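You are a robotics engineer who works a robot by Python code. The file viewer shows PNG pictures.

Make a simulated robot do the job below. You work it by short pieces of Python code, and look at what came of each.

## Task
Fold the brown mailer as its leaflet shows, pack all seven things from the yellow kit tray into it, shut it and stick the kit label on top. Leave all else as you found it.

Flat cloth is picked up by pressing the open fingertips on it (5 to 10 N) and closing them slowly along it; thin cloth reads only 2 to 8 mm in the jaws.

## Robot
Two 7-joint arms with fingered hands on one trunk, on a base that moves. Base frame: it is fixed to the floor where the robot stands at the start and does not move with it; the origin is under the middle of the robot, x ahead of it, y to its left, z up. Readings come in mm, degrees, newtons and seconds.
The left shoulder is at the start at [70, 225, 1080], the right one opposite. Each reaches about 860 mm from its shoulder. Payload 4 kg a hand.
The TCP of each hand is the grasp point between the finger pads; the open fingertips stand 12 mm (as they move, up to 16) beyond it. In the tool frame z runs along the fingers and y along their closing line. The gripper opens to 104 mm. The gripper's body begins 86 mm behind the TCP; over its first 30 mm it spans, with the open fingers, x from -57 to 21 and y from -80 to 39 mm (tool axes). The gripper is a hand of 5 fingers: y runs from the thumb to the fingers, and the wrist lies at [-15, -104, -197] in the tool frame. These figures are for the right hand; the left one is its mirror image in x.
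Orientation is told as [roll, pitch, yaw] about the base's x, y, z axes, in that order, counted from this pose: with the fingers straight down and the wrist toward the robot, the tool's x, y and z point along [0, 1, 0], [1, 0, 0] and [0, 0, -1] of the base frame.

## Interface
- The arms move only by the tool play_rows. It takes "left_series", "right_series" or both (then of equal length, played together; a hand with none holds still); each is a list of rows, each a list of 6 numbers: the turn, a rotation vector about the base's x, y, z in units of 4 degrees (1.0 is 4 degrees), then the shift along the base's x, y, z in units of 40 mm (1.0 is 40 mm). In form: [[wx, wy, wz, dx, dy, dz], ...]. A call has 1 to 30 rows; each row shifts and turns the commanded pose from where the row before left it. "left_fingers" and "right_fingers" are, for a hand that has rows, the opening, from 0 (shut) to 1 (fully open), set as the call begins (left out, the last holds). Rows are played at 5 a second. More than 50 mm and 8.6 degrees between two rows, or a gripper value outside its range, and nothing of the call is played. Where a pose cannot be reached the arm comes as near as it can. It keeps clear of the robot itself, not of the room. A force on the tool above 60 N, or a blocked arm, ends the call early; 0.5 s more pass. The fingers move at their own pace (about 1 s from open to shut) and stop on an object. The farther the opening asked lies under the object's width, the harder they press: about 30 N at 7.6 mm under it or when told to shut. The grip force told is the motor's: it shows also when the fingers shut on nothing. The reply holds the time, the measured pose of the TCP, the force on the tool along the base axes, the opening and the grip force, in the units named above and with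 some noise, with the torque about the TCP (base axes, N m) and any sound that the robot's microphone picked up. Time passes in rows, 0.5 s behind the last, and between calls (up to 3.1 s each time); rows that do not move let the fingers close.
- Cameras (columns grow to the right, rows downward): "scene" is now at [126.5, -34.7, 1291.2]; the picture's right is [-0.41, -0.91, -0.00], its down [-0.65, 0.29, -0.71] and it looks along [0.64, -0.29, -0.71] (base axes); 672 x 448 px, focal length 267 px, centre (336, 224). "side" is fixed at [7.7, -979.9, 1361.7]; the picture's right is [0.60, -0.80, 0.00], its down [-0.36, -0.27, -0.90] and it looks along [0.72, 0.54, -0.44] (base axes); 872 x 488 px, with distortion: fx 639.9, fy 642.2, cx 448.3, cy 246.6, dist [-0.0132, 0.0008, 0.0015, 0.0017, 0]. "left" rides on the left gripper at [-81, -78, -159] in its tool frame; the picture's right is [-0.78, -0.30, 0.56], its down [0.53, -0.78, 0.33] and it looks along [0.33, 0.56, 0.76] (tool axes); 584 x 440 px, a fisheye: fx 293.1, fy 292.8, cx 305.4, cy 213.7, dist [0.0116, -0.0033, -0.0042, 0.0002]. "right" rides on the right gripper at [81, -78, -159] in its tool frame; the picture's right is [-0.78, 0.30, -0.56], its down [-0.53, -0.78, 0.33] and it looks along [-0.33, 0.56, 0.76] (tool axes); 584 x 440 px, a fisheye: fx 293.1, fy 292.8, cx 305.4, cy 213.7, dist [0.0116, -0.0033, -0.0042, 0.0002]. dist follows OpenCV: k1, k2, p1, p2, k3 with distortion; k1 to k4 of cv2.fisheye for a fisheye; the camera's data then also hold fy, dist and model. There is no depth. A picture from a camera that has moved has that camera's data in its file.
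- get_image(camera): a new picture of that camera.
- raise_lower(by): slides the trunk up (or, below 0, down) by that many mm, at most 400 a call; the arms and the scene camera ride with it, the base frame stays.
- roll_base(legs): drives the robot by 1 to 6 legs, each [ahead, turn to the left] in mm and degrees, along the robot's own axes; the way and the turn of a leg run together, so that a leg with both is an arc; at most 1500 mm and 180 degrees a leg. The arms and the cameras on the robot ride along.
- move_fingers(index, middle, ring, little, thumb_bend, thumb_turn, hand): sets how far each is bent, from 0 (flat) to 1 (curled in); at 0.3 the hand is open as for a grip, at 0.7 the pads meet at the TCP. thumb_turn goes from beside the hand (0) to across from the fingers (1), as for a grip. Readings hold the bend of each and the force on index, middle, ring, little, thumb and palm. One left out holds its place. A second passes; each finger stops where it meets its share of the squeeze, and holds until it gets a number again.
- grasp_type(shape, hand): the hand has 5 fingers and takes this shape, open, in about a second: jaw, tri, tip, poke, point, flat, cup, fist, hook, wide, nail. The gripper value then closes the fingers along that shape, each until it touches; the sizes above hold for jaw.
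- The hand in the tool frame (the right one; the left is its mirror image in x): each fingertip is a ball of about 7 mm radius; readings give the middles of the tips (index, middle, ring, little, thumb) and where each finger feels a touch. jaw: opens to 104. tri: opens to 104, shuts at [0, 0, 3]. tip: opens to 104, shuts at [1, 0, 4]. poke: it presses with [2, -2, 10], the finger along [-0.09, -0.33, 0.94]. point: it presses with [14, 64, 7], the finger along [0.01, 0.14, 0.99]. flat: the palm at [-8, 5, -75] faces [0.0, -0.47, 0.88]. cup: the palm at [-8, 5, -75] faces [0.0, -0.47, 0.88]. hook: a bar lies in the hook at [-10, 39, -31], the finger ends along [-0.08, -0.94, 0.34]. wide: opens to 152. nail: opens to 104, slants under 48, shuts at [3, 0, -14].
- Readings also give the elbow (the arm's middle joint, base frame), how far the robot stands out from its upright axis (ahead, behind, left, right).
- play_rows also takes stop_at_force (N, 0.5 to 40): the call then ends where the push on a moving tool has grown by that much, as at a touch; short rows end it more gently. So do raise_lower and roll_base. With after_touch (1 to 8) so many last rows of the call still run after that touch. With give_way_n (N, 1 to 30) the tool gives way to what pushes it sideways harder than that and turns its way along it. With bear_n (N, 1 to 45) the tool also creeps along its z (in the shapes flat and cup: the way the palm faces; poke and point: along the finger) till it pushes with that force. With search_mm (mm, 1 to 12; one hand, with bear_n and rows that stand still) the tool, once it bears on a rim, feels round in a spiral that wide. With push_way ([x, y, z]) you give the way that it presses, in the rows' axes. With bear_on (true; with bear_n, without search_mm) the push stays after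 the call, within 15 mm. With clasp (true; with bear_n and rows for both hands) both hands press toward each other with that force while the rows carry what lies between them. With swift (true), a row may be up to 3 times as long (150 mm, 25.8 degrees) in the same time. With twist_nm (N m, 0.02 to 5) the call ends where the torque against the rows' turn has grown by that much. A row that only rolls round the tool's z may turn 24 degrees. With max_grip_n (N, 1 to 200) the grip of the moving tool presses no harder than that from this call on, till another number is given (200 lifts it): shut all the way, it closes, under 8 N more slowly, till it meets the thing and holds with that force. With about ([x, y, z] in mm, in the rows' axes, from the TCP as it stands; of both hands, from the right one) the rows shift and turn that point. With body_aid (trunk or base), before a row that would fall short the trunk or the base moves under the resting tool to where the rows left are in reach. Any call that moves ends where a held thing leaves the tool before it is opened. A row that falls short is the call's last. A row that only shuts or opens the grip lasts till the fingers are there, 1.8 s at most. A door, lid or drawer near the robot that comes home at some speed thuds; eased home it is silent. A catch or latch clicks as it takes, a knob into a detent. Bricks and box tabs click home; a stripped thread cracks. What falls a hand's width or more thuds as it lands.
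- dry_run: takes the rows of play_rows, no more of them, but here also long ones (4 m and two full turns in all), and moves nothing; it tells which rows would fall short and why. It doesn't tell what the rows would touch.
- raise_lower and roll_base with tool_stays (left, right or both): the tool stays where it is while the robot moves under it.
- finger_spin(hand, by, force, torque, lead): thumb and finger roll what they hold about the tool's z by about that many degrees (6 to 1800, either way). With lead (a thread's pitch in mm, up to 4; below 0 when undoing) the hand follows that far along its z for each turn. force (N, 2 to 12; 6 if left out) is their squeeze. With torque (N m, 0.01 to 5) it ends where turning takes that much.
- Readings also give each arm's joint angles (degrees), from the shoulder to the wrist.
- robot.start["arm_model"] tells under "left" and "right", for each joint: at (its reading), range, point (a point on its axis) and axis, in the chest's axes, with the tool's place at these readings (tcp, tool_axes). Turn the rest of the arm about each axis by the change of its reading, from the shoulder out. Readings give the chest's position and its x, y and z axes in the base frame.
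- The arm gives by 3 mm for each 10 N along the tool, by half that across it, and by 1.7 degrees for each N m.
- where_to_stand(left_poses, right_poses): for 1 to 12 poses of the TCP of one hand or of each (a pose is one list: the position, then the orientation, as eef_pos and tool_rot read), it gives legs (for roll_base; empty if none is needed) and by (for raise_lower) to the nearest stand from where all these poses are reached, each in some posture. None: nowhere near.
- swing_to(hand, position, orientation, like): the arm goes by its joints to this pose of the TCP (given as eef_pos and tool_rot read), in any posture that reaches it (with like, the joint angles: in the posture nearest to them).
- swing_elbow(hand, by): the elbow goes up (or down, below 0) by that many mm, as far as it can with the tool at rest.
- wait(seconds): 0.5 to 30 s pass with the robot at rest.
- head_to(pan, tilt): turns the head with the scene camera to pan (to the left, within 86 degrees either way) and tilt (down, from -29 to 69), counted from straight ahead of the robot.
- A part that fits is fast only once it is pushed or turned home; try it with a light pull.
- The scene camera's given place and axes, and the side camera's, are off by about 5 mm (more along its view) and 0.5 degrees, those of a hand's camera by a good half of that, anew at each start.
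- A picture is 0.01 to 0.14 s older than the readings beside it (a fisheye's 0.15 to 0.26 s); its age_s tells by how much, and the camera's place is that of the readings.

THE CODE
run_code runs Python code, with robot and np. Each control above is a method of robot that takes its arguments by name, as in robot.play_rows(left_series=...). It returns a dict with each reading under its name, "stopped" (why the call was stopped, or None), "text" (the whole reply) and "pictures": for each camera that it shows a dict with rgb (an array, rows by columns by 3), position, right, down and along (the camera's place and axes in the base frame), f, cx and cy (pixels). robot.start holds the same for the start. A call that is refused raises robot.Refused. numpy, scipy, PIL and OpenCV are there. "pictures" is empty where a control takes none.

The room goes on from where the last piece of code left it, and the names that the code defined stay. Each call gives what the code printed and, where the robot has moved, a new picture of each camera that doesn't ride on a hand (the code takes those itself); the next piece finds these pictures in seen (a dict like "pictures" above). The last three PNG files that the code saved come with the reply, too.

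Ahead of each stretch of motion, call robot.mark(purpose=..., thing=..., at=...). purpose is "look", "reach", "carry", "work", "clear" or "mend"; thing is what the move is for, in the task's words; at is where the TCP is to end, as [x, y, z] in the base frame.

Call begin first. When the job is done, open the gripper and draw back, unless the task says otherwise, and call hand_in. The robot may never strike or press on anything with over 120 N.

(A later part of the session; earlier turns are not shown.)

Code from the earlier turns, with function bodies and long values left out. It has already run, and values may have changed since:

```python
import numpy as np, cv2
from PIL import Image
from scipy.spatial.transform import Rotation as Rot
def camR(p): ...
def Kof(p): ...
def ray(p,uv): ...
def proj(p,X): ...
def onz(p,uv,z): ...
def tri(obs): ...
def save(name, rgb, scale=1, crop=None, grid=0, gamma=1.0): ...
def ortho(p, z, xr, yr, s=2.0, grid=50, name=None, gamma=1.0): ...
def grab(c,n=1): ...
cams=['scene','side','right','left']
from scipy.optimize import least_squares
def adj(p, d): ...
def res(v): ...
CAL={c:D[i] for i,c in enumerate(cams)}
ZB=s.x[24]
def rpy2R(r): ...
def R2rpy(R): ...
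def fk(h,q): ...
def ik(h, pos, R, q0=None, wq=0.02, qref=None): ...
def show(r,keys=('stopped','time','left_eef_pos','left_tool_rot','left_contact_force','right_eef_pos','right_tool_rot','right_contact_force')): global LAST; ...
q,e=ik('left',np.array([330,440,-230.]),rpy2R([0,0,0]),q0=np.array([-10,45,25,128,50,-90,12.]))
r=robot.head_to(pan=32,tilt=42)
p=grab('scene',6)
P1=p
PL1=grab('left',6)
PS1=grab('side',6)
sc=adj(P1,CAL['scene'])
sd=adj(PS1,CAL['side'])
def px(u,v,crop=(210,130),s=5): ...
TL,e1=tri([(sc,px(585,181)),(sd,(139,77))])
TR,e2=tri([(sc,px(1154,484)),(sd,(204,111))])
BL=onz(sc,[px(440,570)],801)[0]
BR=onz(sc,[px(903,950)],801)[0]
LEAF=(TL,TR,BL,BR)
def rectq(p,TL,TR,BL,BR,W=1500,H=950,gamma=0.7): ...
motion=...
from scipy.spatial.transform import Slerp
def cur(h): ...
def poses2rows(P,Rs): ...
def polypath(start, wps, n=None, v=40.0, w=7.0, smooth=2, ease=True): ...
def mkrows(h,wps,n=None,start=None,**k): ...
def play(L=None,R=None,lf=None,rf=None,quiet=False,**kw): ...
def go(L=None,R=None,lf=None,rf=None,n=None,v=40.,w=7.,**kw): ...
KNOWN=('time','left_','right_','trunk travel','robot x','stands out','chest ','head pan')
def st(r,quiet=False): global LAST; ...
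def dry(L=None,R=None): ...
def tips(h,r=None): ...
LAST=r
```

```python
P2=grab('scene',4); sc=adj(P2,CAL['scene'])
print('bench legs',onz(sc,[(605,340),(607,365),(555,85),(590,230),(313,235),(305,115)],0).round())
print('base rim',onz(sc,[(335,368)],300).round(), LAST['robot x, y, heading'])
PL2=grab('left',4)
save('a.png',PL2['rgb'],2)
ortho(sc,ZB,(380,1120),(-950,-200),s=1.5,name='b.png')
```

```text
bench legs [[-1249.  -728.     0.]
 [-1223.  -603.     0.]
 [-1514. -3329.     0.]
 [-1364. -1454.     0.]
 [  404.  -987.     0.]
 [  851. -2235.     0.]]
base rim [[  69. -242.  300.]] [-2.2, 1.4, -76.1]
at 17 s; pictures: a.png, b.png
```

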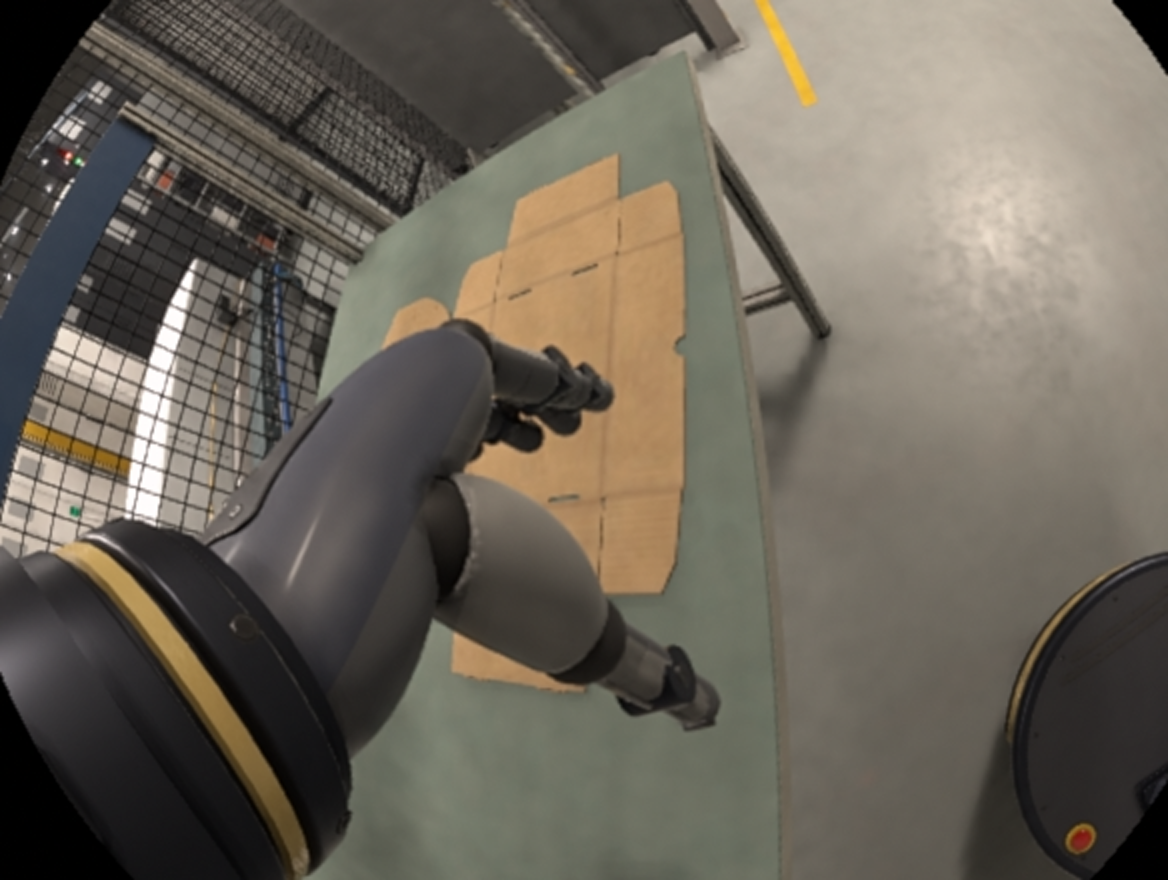

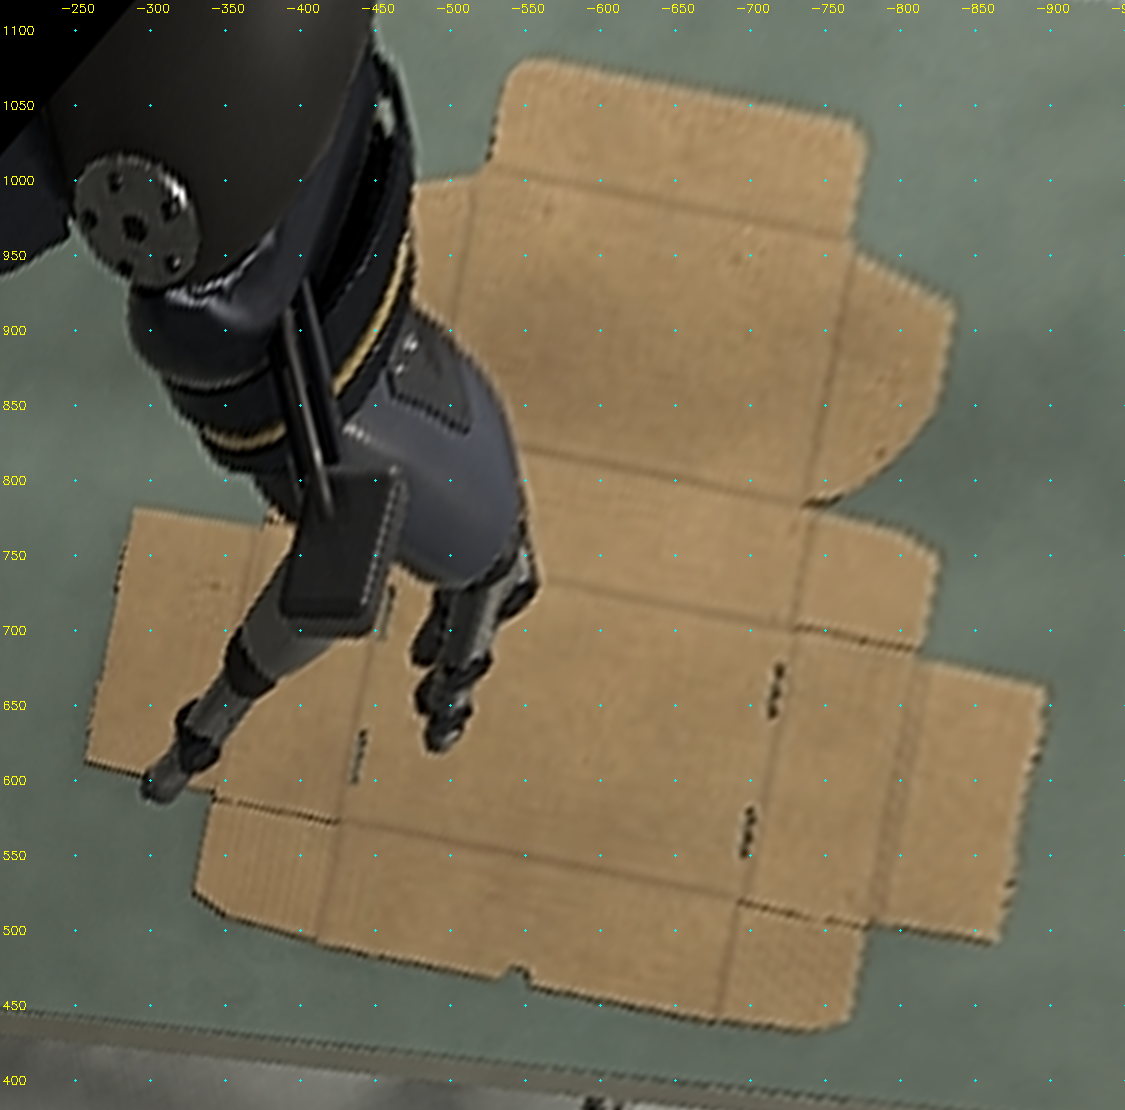

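```python
robot.mark(purpose='reach',thing='brown mailer',at=[590,-250,1060])
# straight, then an arc that ends square to the blank
def simlegs(x,y,h,legs):
    for a,t in legs:
        t_=np.radians(t); h_=np.radians(h)
        if abs(t)<1e-6: x+=a*np.cos(h_); y+=a*np.sin(h_)
        else:
            r_=a/t_; x+=r_*(np.sin(h_+t_)-np.sin(h_)); y+=-r_*(np.cos(h_+t_)-np.cos(h_))
        h+=t
    return x,y,h
x,y,hd=LAST['robot x, y, heading']
tgt=np.array([634,-577])-490*np.array([np.cos(np.radians(-11.2)),np.sin(np.radians(-11.2))])
s=least_squares(lambda v:np.array(simlegs(x,y,hd,[[v[0],0],[v[1],-11.2-hd]])[:2])-tgt,[450,60])
print(tgt,s.x)
st(robot.roll_base(legs=[[float(s.x[0]),0],[float(s.x[1]),float(-11.2-hd)]]))
print(LAST['robot x, y, heading'])
P3={c:grab(c,4) for c in cams}
a=save(None,P3['right']['rgb'],8,(235,310,320,375),gamma=0.6)
b=save(None,P3['right']['rgb'],8,(295,165,380,230),gamma=0.6)
Image.fromarray(np.hstack([a,b])).save('a.png')
save('b.png',P3['right']['rgb'],2); save('c.png',P3['left']['rgb'],2)
```

```text
[ 153.33197388 -481.8251679 ] [451.5607801   68.64216077]
t 22.4 stop: None
   L [594.5, -252.0, 1060.4] [0.1, 0.4, -11.7] F [1.0, -0.1, 0.2] open 103.6 grip 0.0 ff [0.0, 0.0, 0.0, 0.0, 0.0, 0.0]
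   R [453.0, -878.5, 1134.5] [0.2, 0.0, -11.9] F [-0.5, -0.4, -0.1] open 103.9 grip 0.1 ff [0.1, 0.0, 0.0, 0.0, 0.0, 0.0]
[150.5, -480.8, -11.9]
at 22 s; pictures: scene, side, a.png, b.png, c.png
```

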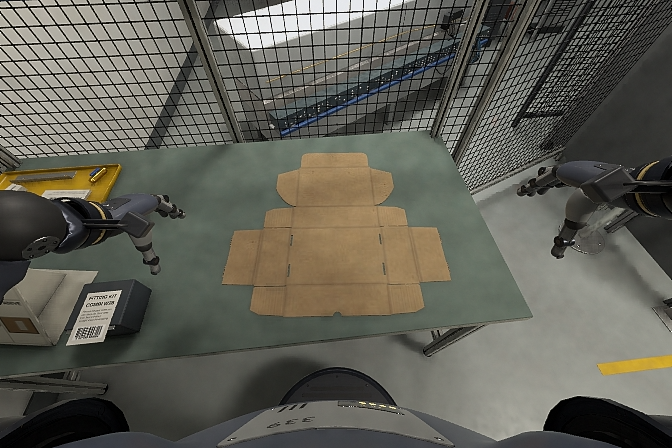

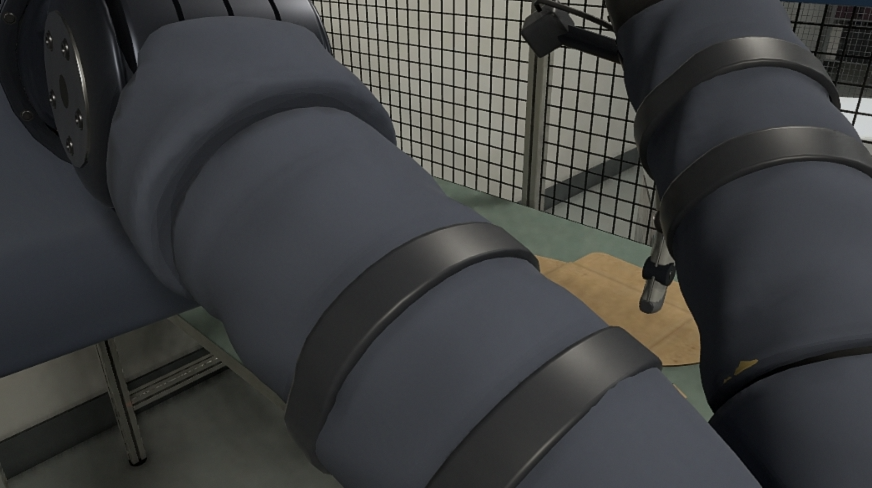

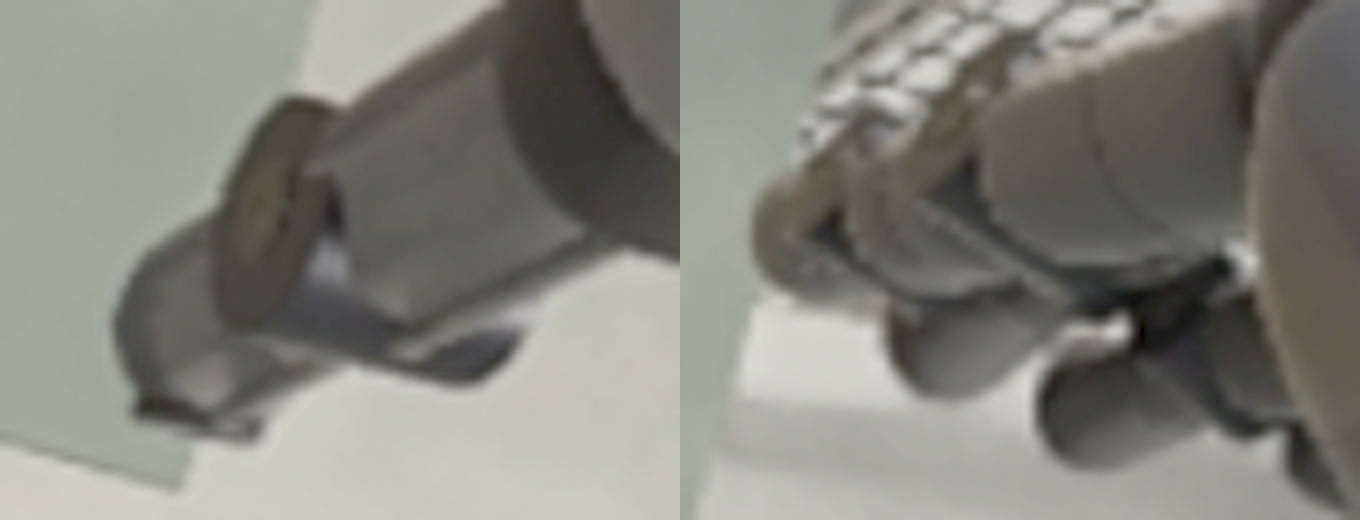

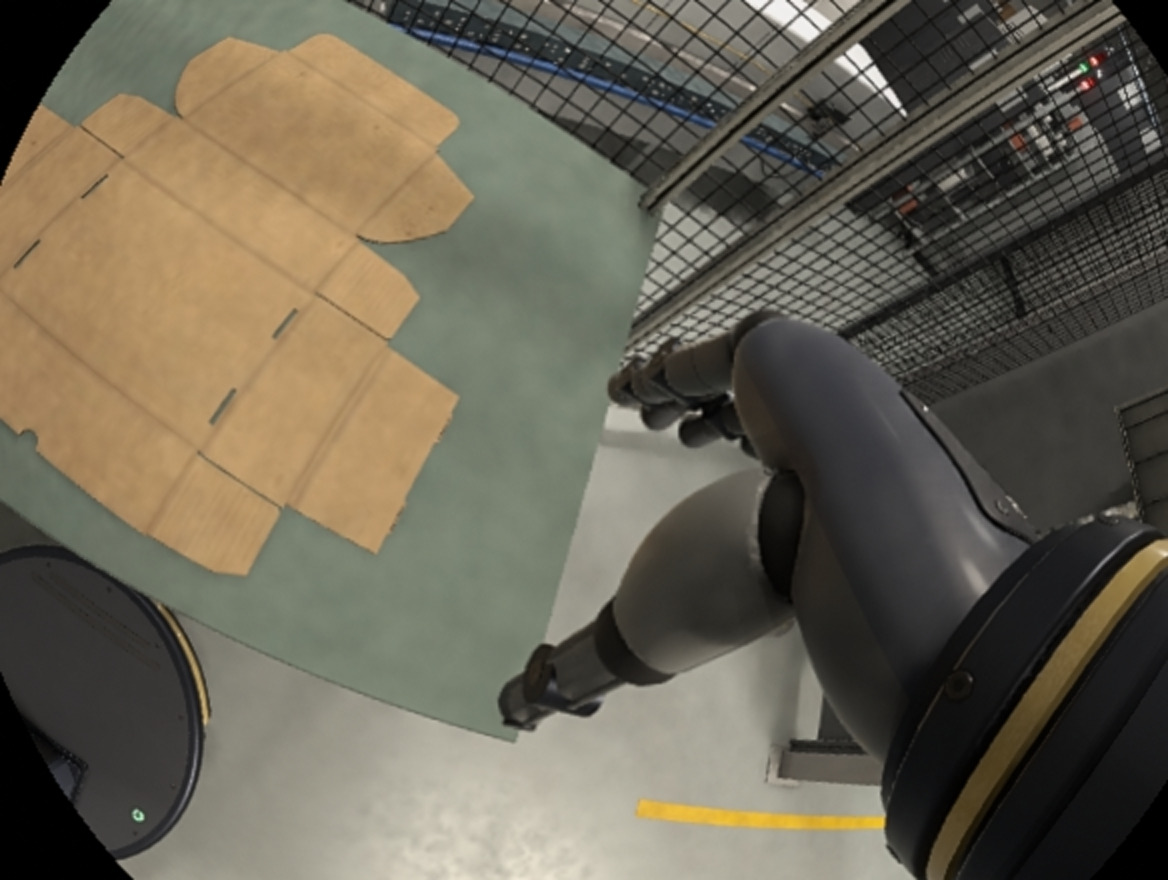

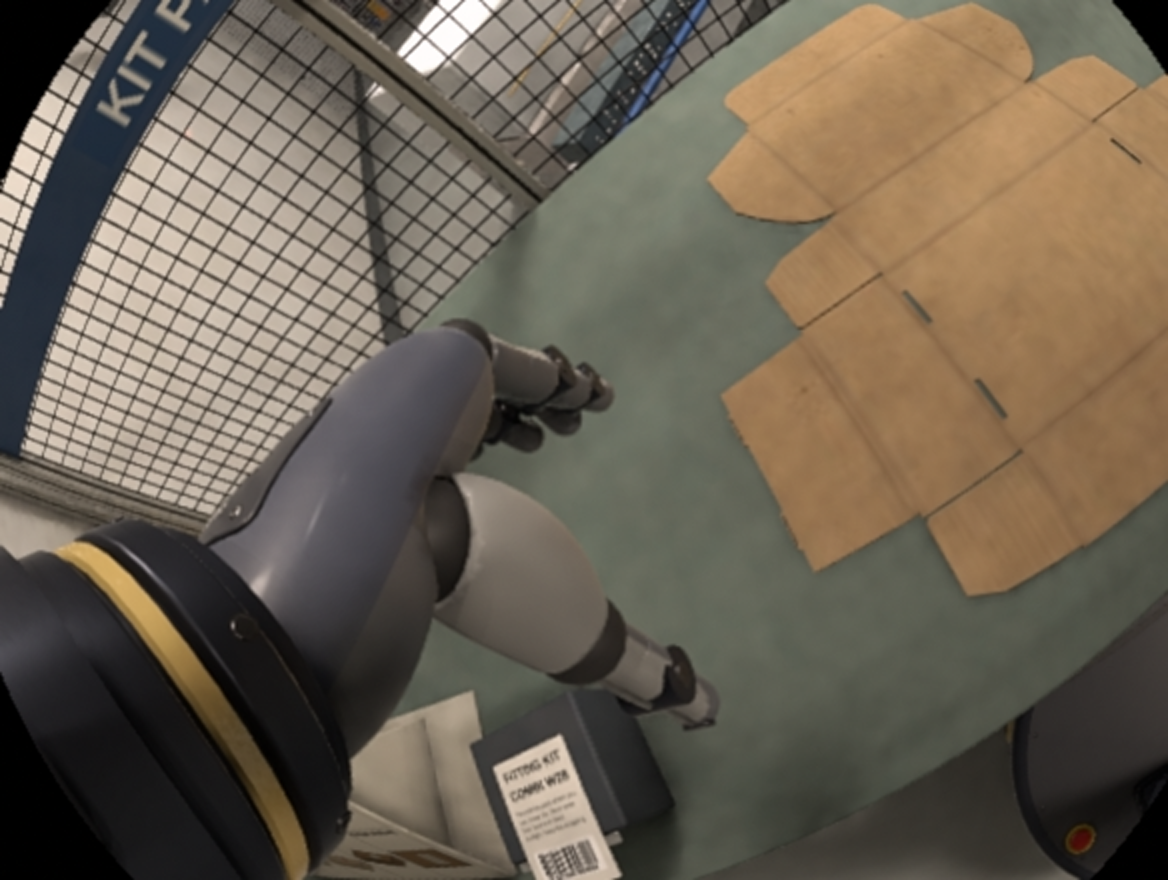

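```python
class Frame:
    def __init__(s,x,y,z,yaw): s.set(x,y,z,yaw)
    def set(s,x,y,z,yaw): s.o=np.array([x,y,z],float); s.yaw=yaw; s.R=Rot.from_euler('z',yaw,degrees=True).as_matrix()
    def w(s,p): return np.array(p,float)@s.R.T+s.o
    def l(s,p): return (np.array(p,float)-s.o)@s.R
    def rot(s,rpy): return s.R@rpy2R(rpy)
    def pose(s,p,rpy): return (s.w(p), s.rot(rpy) if rpy is not None else None)
B=Frame(634,-577.5,800.3,-11.2)
def orthoB(p,w,ur,vr,s=2.0,grid=50,name=None,gamma=1.0,fr=None):
    fr=fr or B
    q=dict(p); q['position']=fr.l(p['position'])
    for k in ['right','down','along']: q[k]=np.array(p[k])@fr.R
    return ortho(q,w,ur,vr,s,grid,name,gamma)
A3={c:adj(P3[c],CAL[c]) for c in cams}
for c,n in zip(['scene','right','left'],'abc'):
    orthoB(A3[c],3,(-200,450),(-330,330),s=2,name=n+'.png')
```

```text
at 22 s; pictures: a.png, b.png, c.png
```

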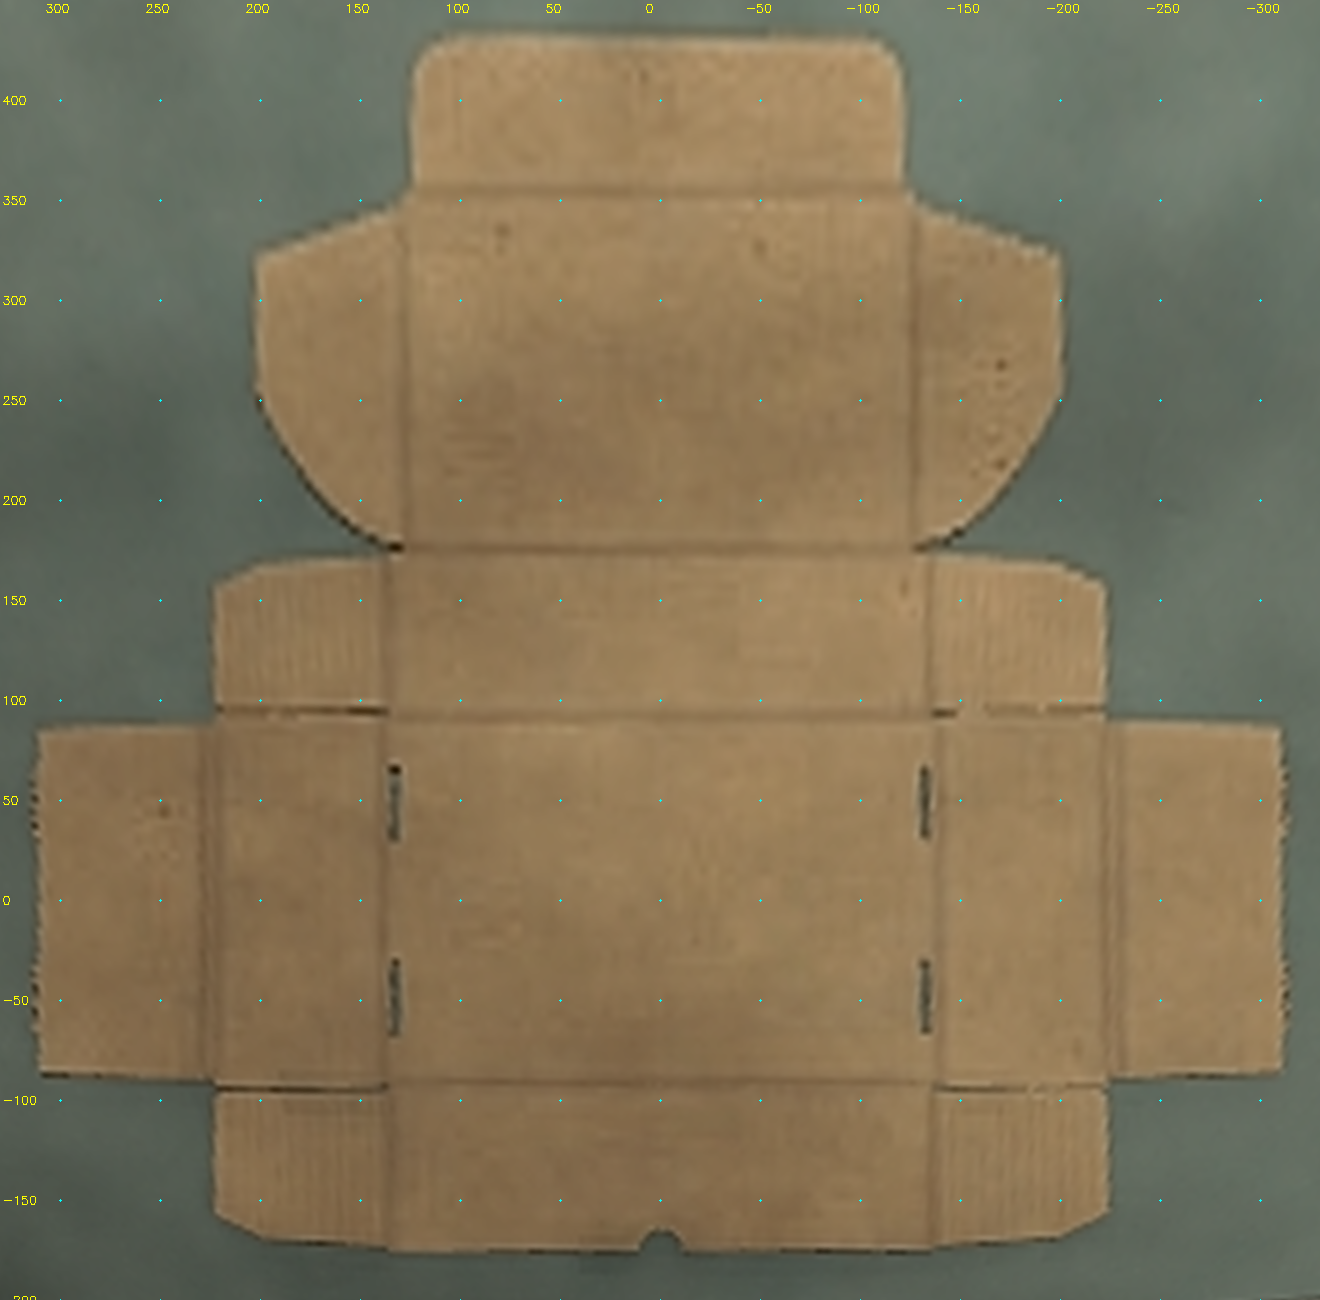

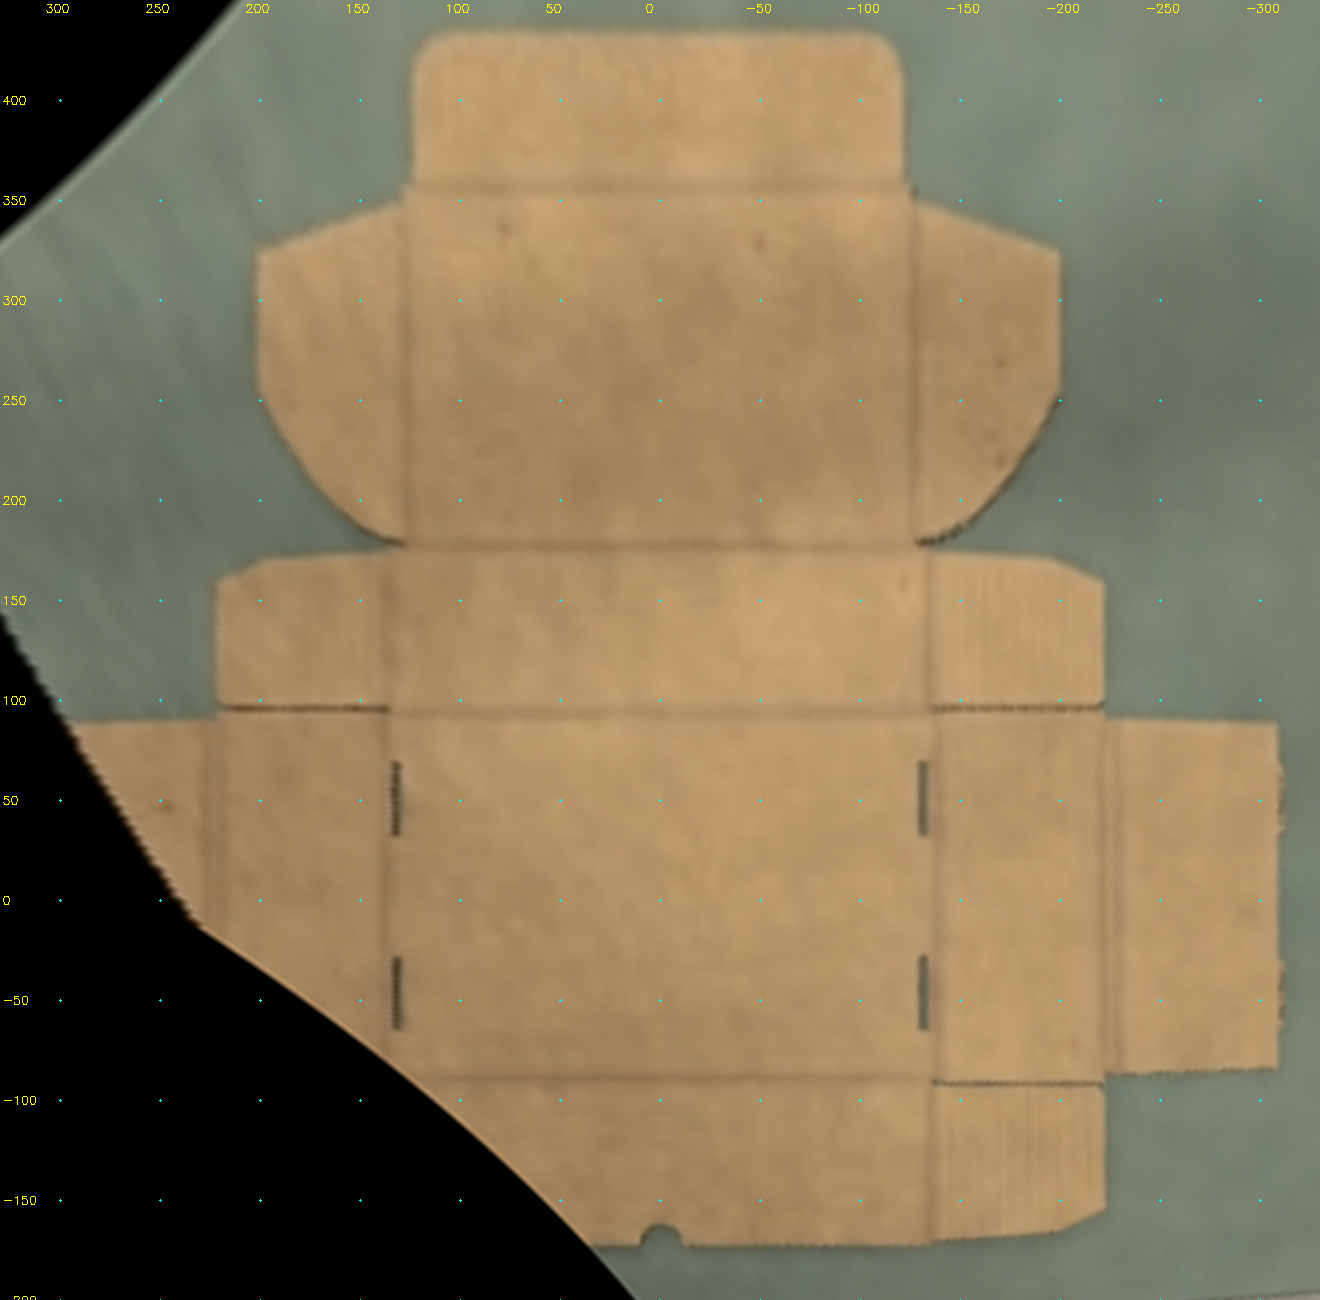

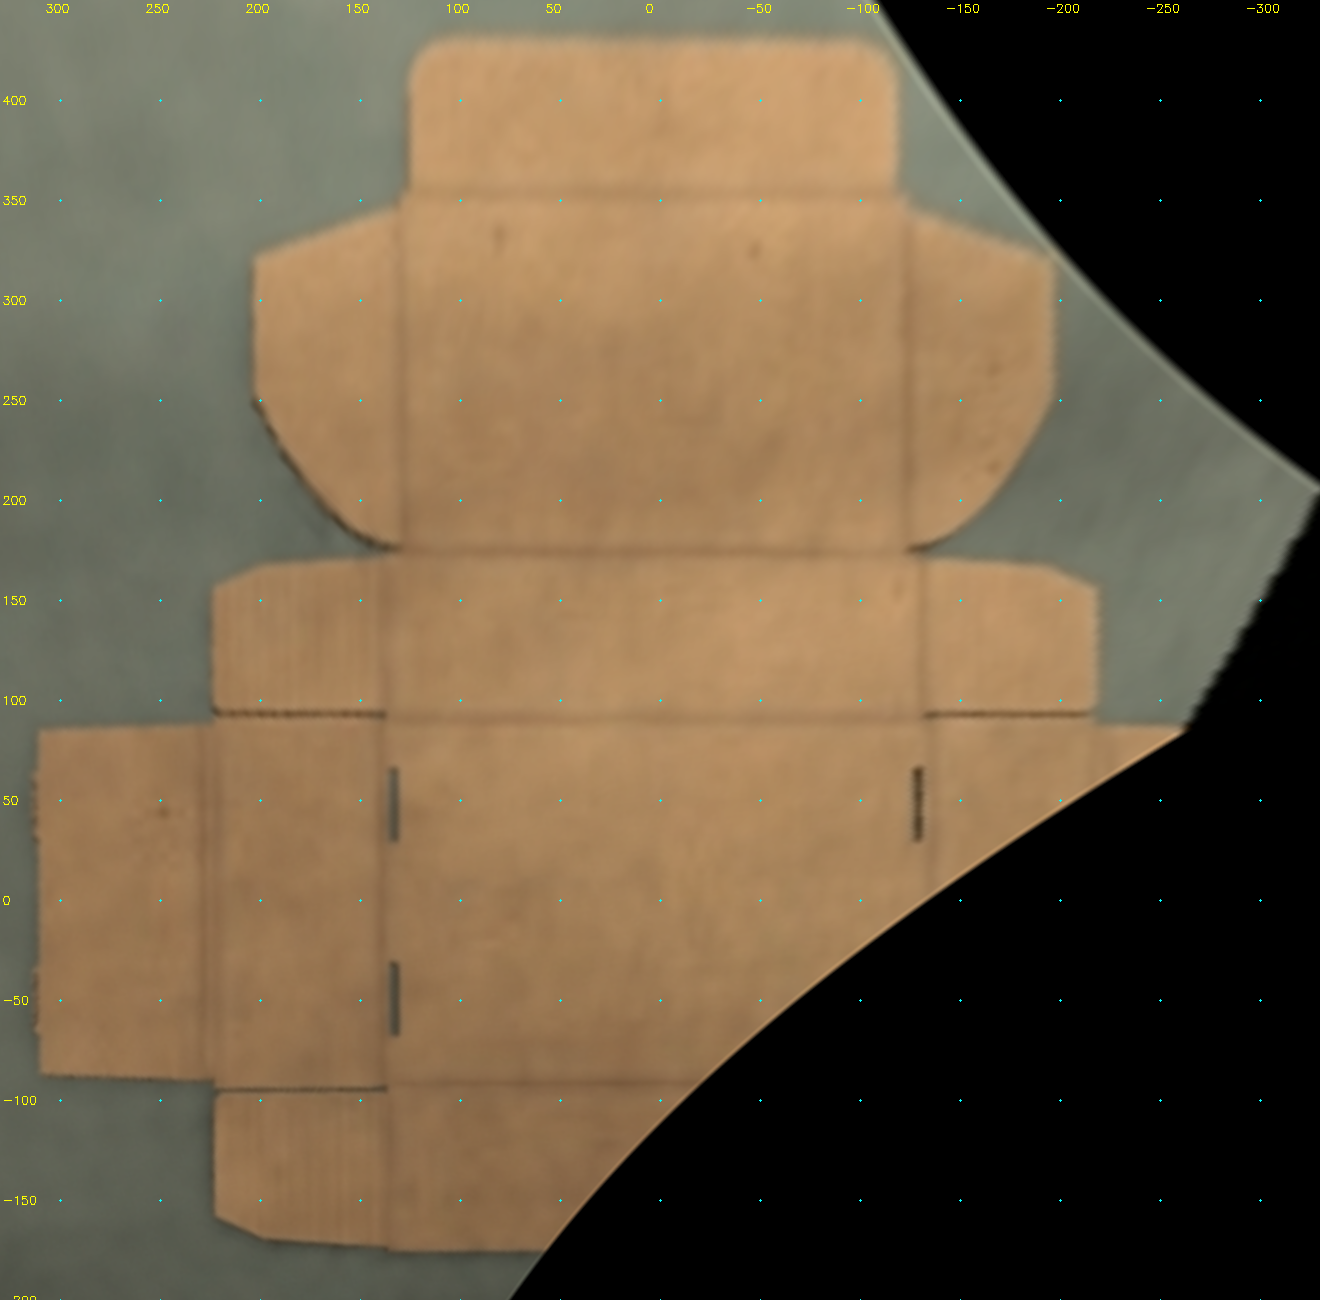

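```python
B.set(634.1,-577.6,800.3,-11.2)
Lw=[B.pose([10,110,150],[0,0,-50]),B.pose([15,62,40],[0,0,-75])]
Rw=[B.pose([-150,-200,170],[0,-8,0]),B.pose([-175,-55,55],[0,-15,0])]
rl=mkrows('left',Lw,14); rr=mkrows('right',Rw,14)
print(dry(rl,rr))
def tool_proj(h,pts):
    # project tool-frame points into the hand's own camera
    p=P3[h]; T=np.array(POSE3[h][0]); R=POSE3[h][1]
    return proj(adj(p,CAL[h]),T+np.array(pts,float)@R.T)
POSE3={h:cur(h) for h in ['left','right']}
for h in ['left','right']: print(h,tool_proj(h,LAST[h+'_fingertips']).round(1))
# nail corners of right thumb
p=adj(P3['right'],CAL['right']); T,R=POSE3['right']
o=(p['position']-T)@R
for uv in [(251.4,360.8),(267,364)]:
    d=ray(p,uv)[0]@R
    for z in [6,9,12]: print(uv,(o+d*(z-o[2])/d[2]).round(1))
```

```text
right hand would fall short: row 1, 2, 3, 4, 5, 6, 7, 8, 9, 10, 11, 12, 13, 14 (row 1: joint 4 at its end (1 is at the shoulder); short by 15.0 mm and 1.0 degrees; another posture of the arm reaches the last pose; with body_aid the robot looks for a place from which the rows are in reach)
left fingertips at the last pose, as now bent (base frame): [[658.0, -578.0, 839.0], [675.0, -578.0, 838.0], [692.0, -578.0, 842.0], [707.0, -574.0, 861.0], [656.0, -461.0, 840.0]]
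right fingertips at the last pose, as now bent (base frame): [[509.0, -601.0, 868.0], [507.0, -618.0, 867.0], [502.0, -635.0, 871.0], [493.0, -648.0, 889.0], [396.0, -585.0, 839.0]]
left [[298.8 194.3]
 [283.9 207. ]
 [263.3 215.4]
 [237.1 220.5]
 [348.  345.2]]
right [[314.4 195.9]
 [330.1 207.9]
 [349.7 218.3]
 [379.1 222.3]
 [266.6 351.6]]
(251.4, 360.8) [  4.8 -67.3   6. ]
(251.4, 360.8) [  3.4 -67.2   9. ]
(251.4, 360.8) [  2. -67.  12.]
(267, 364) [ -5.6 -65.6   6. ]
(267, 364) [ -7.1 -65.3   9. ]
(267, 364) [ -8.7 -65.1  12. ]
at 22 s; pictures: scene, side
```

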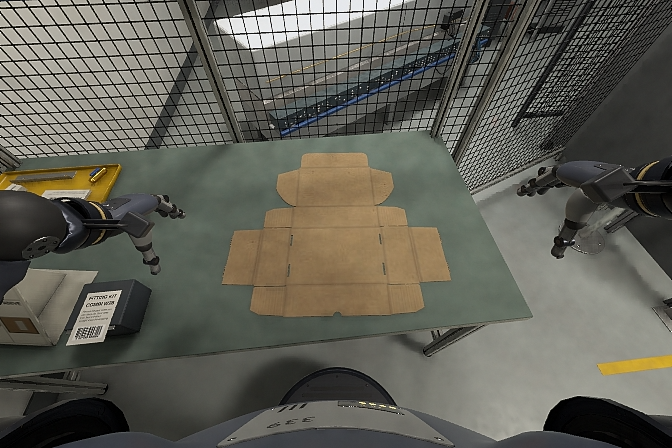

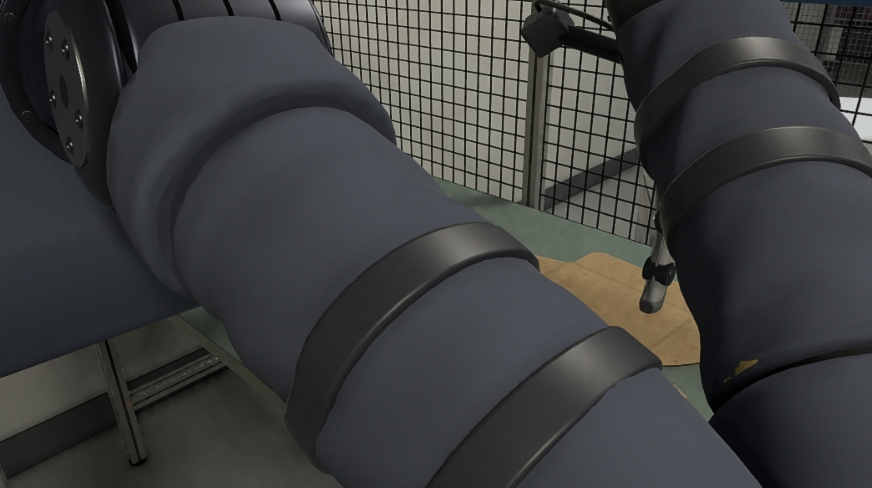

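```python
Lw=[B.pose([10,110,150],[0,0,-50]),B.pose([15,62,40],[0,0,-75])]
Rw=[B.pose([-50,-290,240],[0,-3,0]),B.pose([-100,-150,120],[0,-9,0]),B.pose([-172,-55,50],[0,-15,0])]
rl=mkrows('left',Lw,14); rr=mkrows('right',Rw,14)
d=dry(rl,rr); print(d)
if 'short' not in d:
    robot.mark(purpose='reach',thing="mailer's front wall",at=Rw[-1][0].round().tolist())
    st(robot.grasp_type(shape='nail',hand='right'),True)
    print(LAST['right_fingertips'],LAST['right_bend'])
    play(rl,rr,rf=0.42)
    print(LAST['right_fingertips'],LAST['right_bend'],LAST['left_joint angles'],LAST['right_joint angles'])
    P4={c:grab(c,3) for c in ['left','right']}
    save('a.png',P4['right']['rgb'],2); save('b.png',P4['left']['rgb'],2)
```

```text
every row is in reach
left fingertips at the last pose, as now bent (base frame): [[658.0, -578.0, 839.0], [675.0, -578.0, 838.0], [692.0, -578.0, 842.0], [707.0, -574.0, 861.0], [656.0, -461.0, 840.0]]
right fingertips at the last pose, as now bent (base frame): [[511.0, -602.0, 864.0], [509.0, -619.0, 863.0], [505.0, -636.0, 867.0], [495.0, -649.0, 885.0], [399.0, -586.0, 834.0]]
[[-0.3, 57.4, 2.0], [-8.5, -2.9, -46.0], [-24.8, -6.9, -52.8], [-36.0, -8.8, -56.4], [-0.5, -58.9, 2.2]] [0.31, 0.92, 0.93, 0.92, 0.33, 0.97]
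t 26.8 stop: None
   L [661.7, -519.3, 841.9] [-0.3, 0.2, -86.1] F [-0.4, 0.3, -0.4] open 103.6 grip 0.1 ff [0.0, 0.0, 0.0, 0.0, 0.0, 0.0]
   R [451.9, -598.2, 853.1] [-0.2, -14.8, -11.1] F [0.2, -0.2, 0.3] open 43.4 grip 0.1 ff [0.0, 0.0, 0.1, 0.0, 0.0, 0.1]
   >> left joints allow a turn about the tool's z of: [140.0, -120.0]
   >> right joints allow a turn about the tool's z of: [70.0, -320.0]
[[0.8, 28.9, -14.9], [-9.0, -3.8, -47.2], [-24.5, -7.2, -54.9], [-35.3, -8.0, -61.6], [1.2, -29.6, -16.0]] [0.62, 0.93, 0.95, 0.96, 0.4, 1.0] [32.8, 25.7, -48.6, 84.4, 63.7, -61.5, -41.0] [-8.7, 25.3, -61.1, 123.9, -43.0, -75.0, 67.1]
at 27 s; pictures: scene, side, a.png, b.png
```

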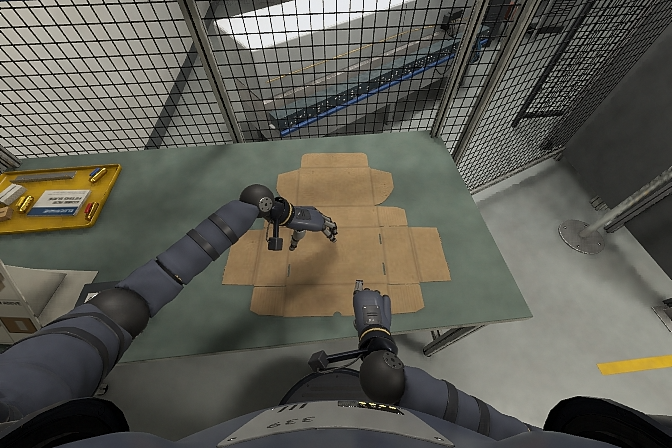

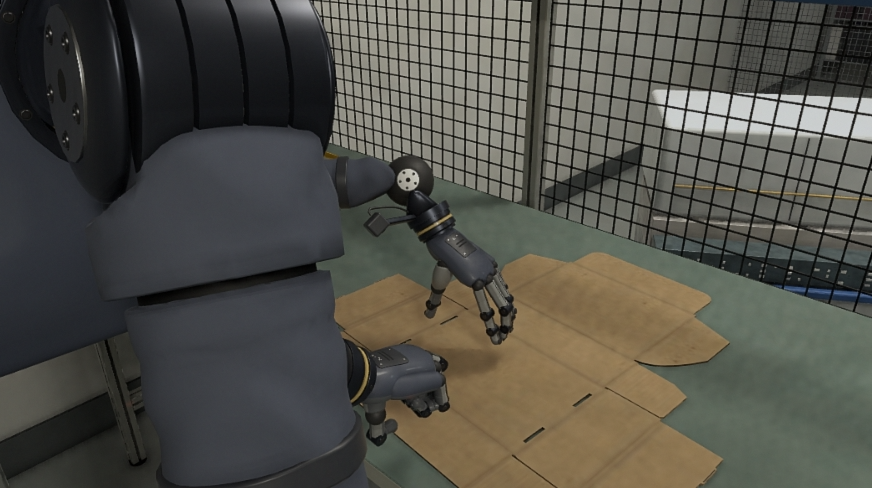

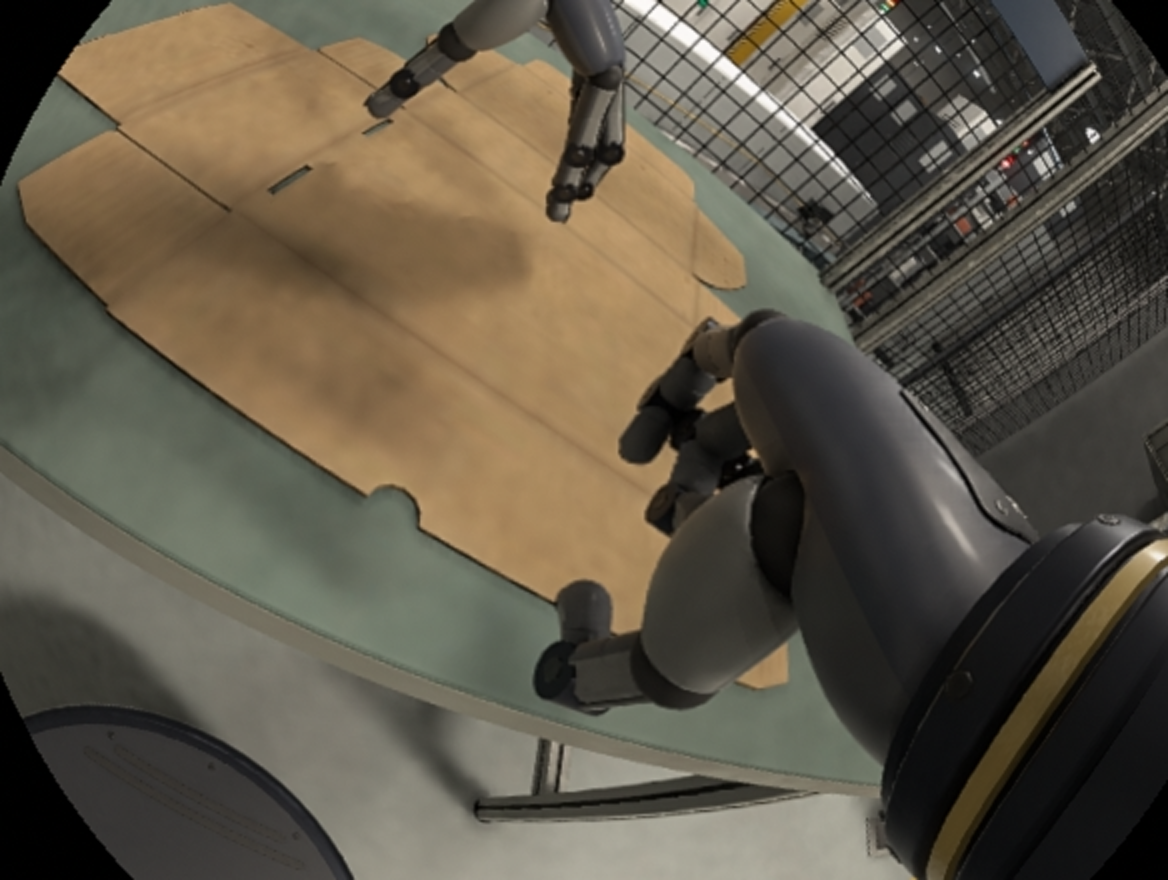

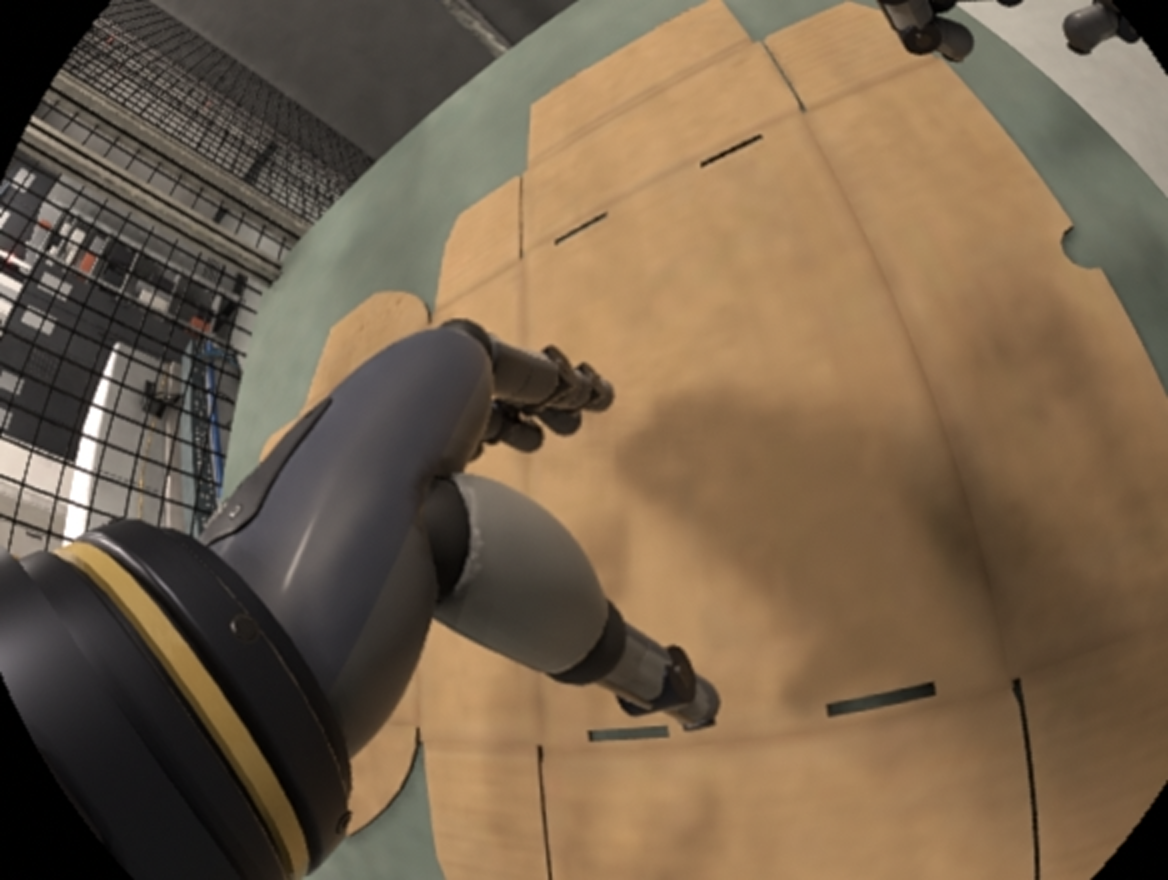

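```python
POSE4={h:cur(h) for h in ['left','right']}
P4['side']=grab('side',3); P4['scene']=grab('scene',3)
p=adj(P4['right'],CAL['right']); T,R=POSE4['right']
o=(p['position']-T)@R
for nm,uv,xs in [('thumb IP hub',(276,335.5),[8,10,12]),('thumb tip',(292.5,302),[1.2]),('index tip',(318,223),[0.8]),('index DIP hub',(329,197),[8,10])]:
    d=ray(p,uv)[0]@R
    for x in xs: print(nm,(o+d*(x-o[0])/d[0]).round(1))
a=save(None,P4['right']['rgb'],7,(250,270,350,370),gamma=0.6,grid=10)
b=save(None,P4['side']['rgb'],7,(350,355,450,455),gamma=0.6,grid=10)
Image.fromarray(np.hstack([a,b])).save('a.png')
a=save(None,P4['left']['rgb'],10,(430,0,584,50),gamma=0.6,grid=10); Image.fromarray(a).save('b.png')
robot.mark(purpose='work',thing="mailer's base (hold it down)",at=B.w([15,62,12]).round().tolist())
go(L=[(B.w([15,62,20]),B.rot([0,0,-75]))],n=1)
r=play(L=[[0,0,0,0,0,-0.1]]*5,stop_at_force=3)
print(tips('left').round(1))
r=play(L=[[0]*6]*5,bear_n=10,bear_on=True)
print(tips('left').round(1), LAST['left_fingertips'])
```

```text
thumb IP hub [  8.  -52.3 -19.4]
thumb IP hub [ 10.  -53.  -23.3]
thumb IP hub [ 12.  -53.8 -27.3]
thumb tip [  1.2 -28.8 -11.3]
index tip [ 0.8 29.9 -8.1]
index DIP hub [  8.   39.8 -24.8]
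index DIP hub [ 10.   36.4 -28.6]
t 27.4 stop: None
   L [661.3, -520.0, 820.5] [0.1, 0.0, -86.6] F [0.6, 0.6, -0.4] open 103.6 grip 0.0 ff [0.1, 0.0, 0.0, 0.0, 0.0, 0.1]
   R [452.2, -598.6, 852.9] [-0.1, -14.7, -11.1] F [0.1, 0.8, -0.1] open 43.4 grip 0.2 ff [0.0, 0.0, 0.1, 0.0, 0.1, 0.1]
   >> left joints allow a turn about the tool's z of: [130.0, -110.0]
t 28.6 stop: stopped in row 3 (left hand): the force on the tool changed by as much as was asked; the commanded pose now lies on the row's line, as far along as the tool got
   L [660.2, -521.4, 814.6] [0.2, 0.0, -86.6] F [-0.2, -0.6, 1.4] open 103.3 grip 0.0 ff [0.0, 0.9, 0.1, 0.0, 0.1, 0.1]
   R [452.0, -598.5, 852.9] [-0.1, -14.7, -11.1] F [-0.4, 0.3, 0.5] open 43.4 grip 0.0 ff [0.1, 0.1, 0.0, 0.0, 0.1, 0.0]
   >> left_touch: [-, [6.7, 61.5, 11.9], -, -, -]
   >> left joints allow a turn about the tool's z of: [130.0, -110.0]
   >> stopped in row 3 (left hand): the force on the tool changed by as much as was asked; the commanded pose now lies on the row's line, as far along as the tool got
[[ 657.8 -579.9  812.2]
 [ 674.9 -579.3  810. ]
 [ 692.5 -579.5  815.4]
 [ 705.7 -575.4  833.1]
 [ 656.4 -462.4  812.3]]
t 29.9 stop: None
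   L [660.7, -519.9, 811.8] [0.5, -1.2, -86.4] F [-0.1, 1.9, 9.8] open 103.2 grip 0.0 ff [0.0, 8.6, 0.0, 0.0, 0.8, 0.0]
   R [452.8, -598.4, 853.0] [-0.2, -14.8, -11.1] F [-0.7, -0.4, -0.3] open 43.4 grip 0.0 ff [0.1, 0.1, 0.0, 0.1, 0.0, 0.0]
   >> left_touch: [-, [7.6, 60.8, 11.4], -, -, [0.3, -59.9, 8.7]]
   >> left joints allow a turn about the tool's z of: [130.0, -110.0]
[[ 658.5 -578.5  810.6]
 [ 675.6 -577.9  808.5]
 [ 693.2 -577.8  814. ]
 [ 706.3 -573.3  831.7]
 [ 656.7 -460.2  808.4]] [[-5.9, 58.3, 2.4], [11.2, 58.7, 4.6], [28.8, 59.9, -0.7], [42.3, 56.6, -18.4], [-0.3, -59.9, 2.1]]
at 30 s; pictures: scene, side, a.png, b.png
```

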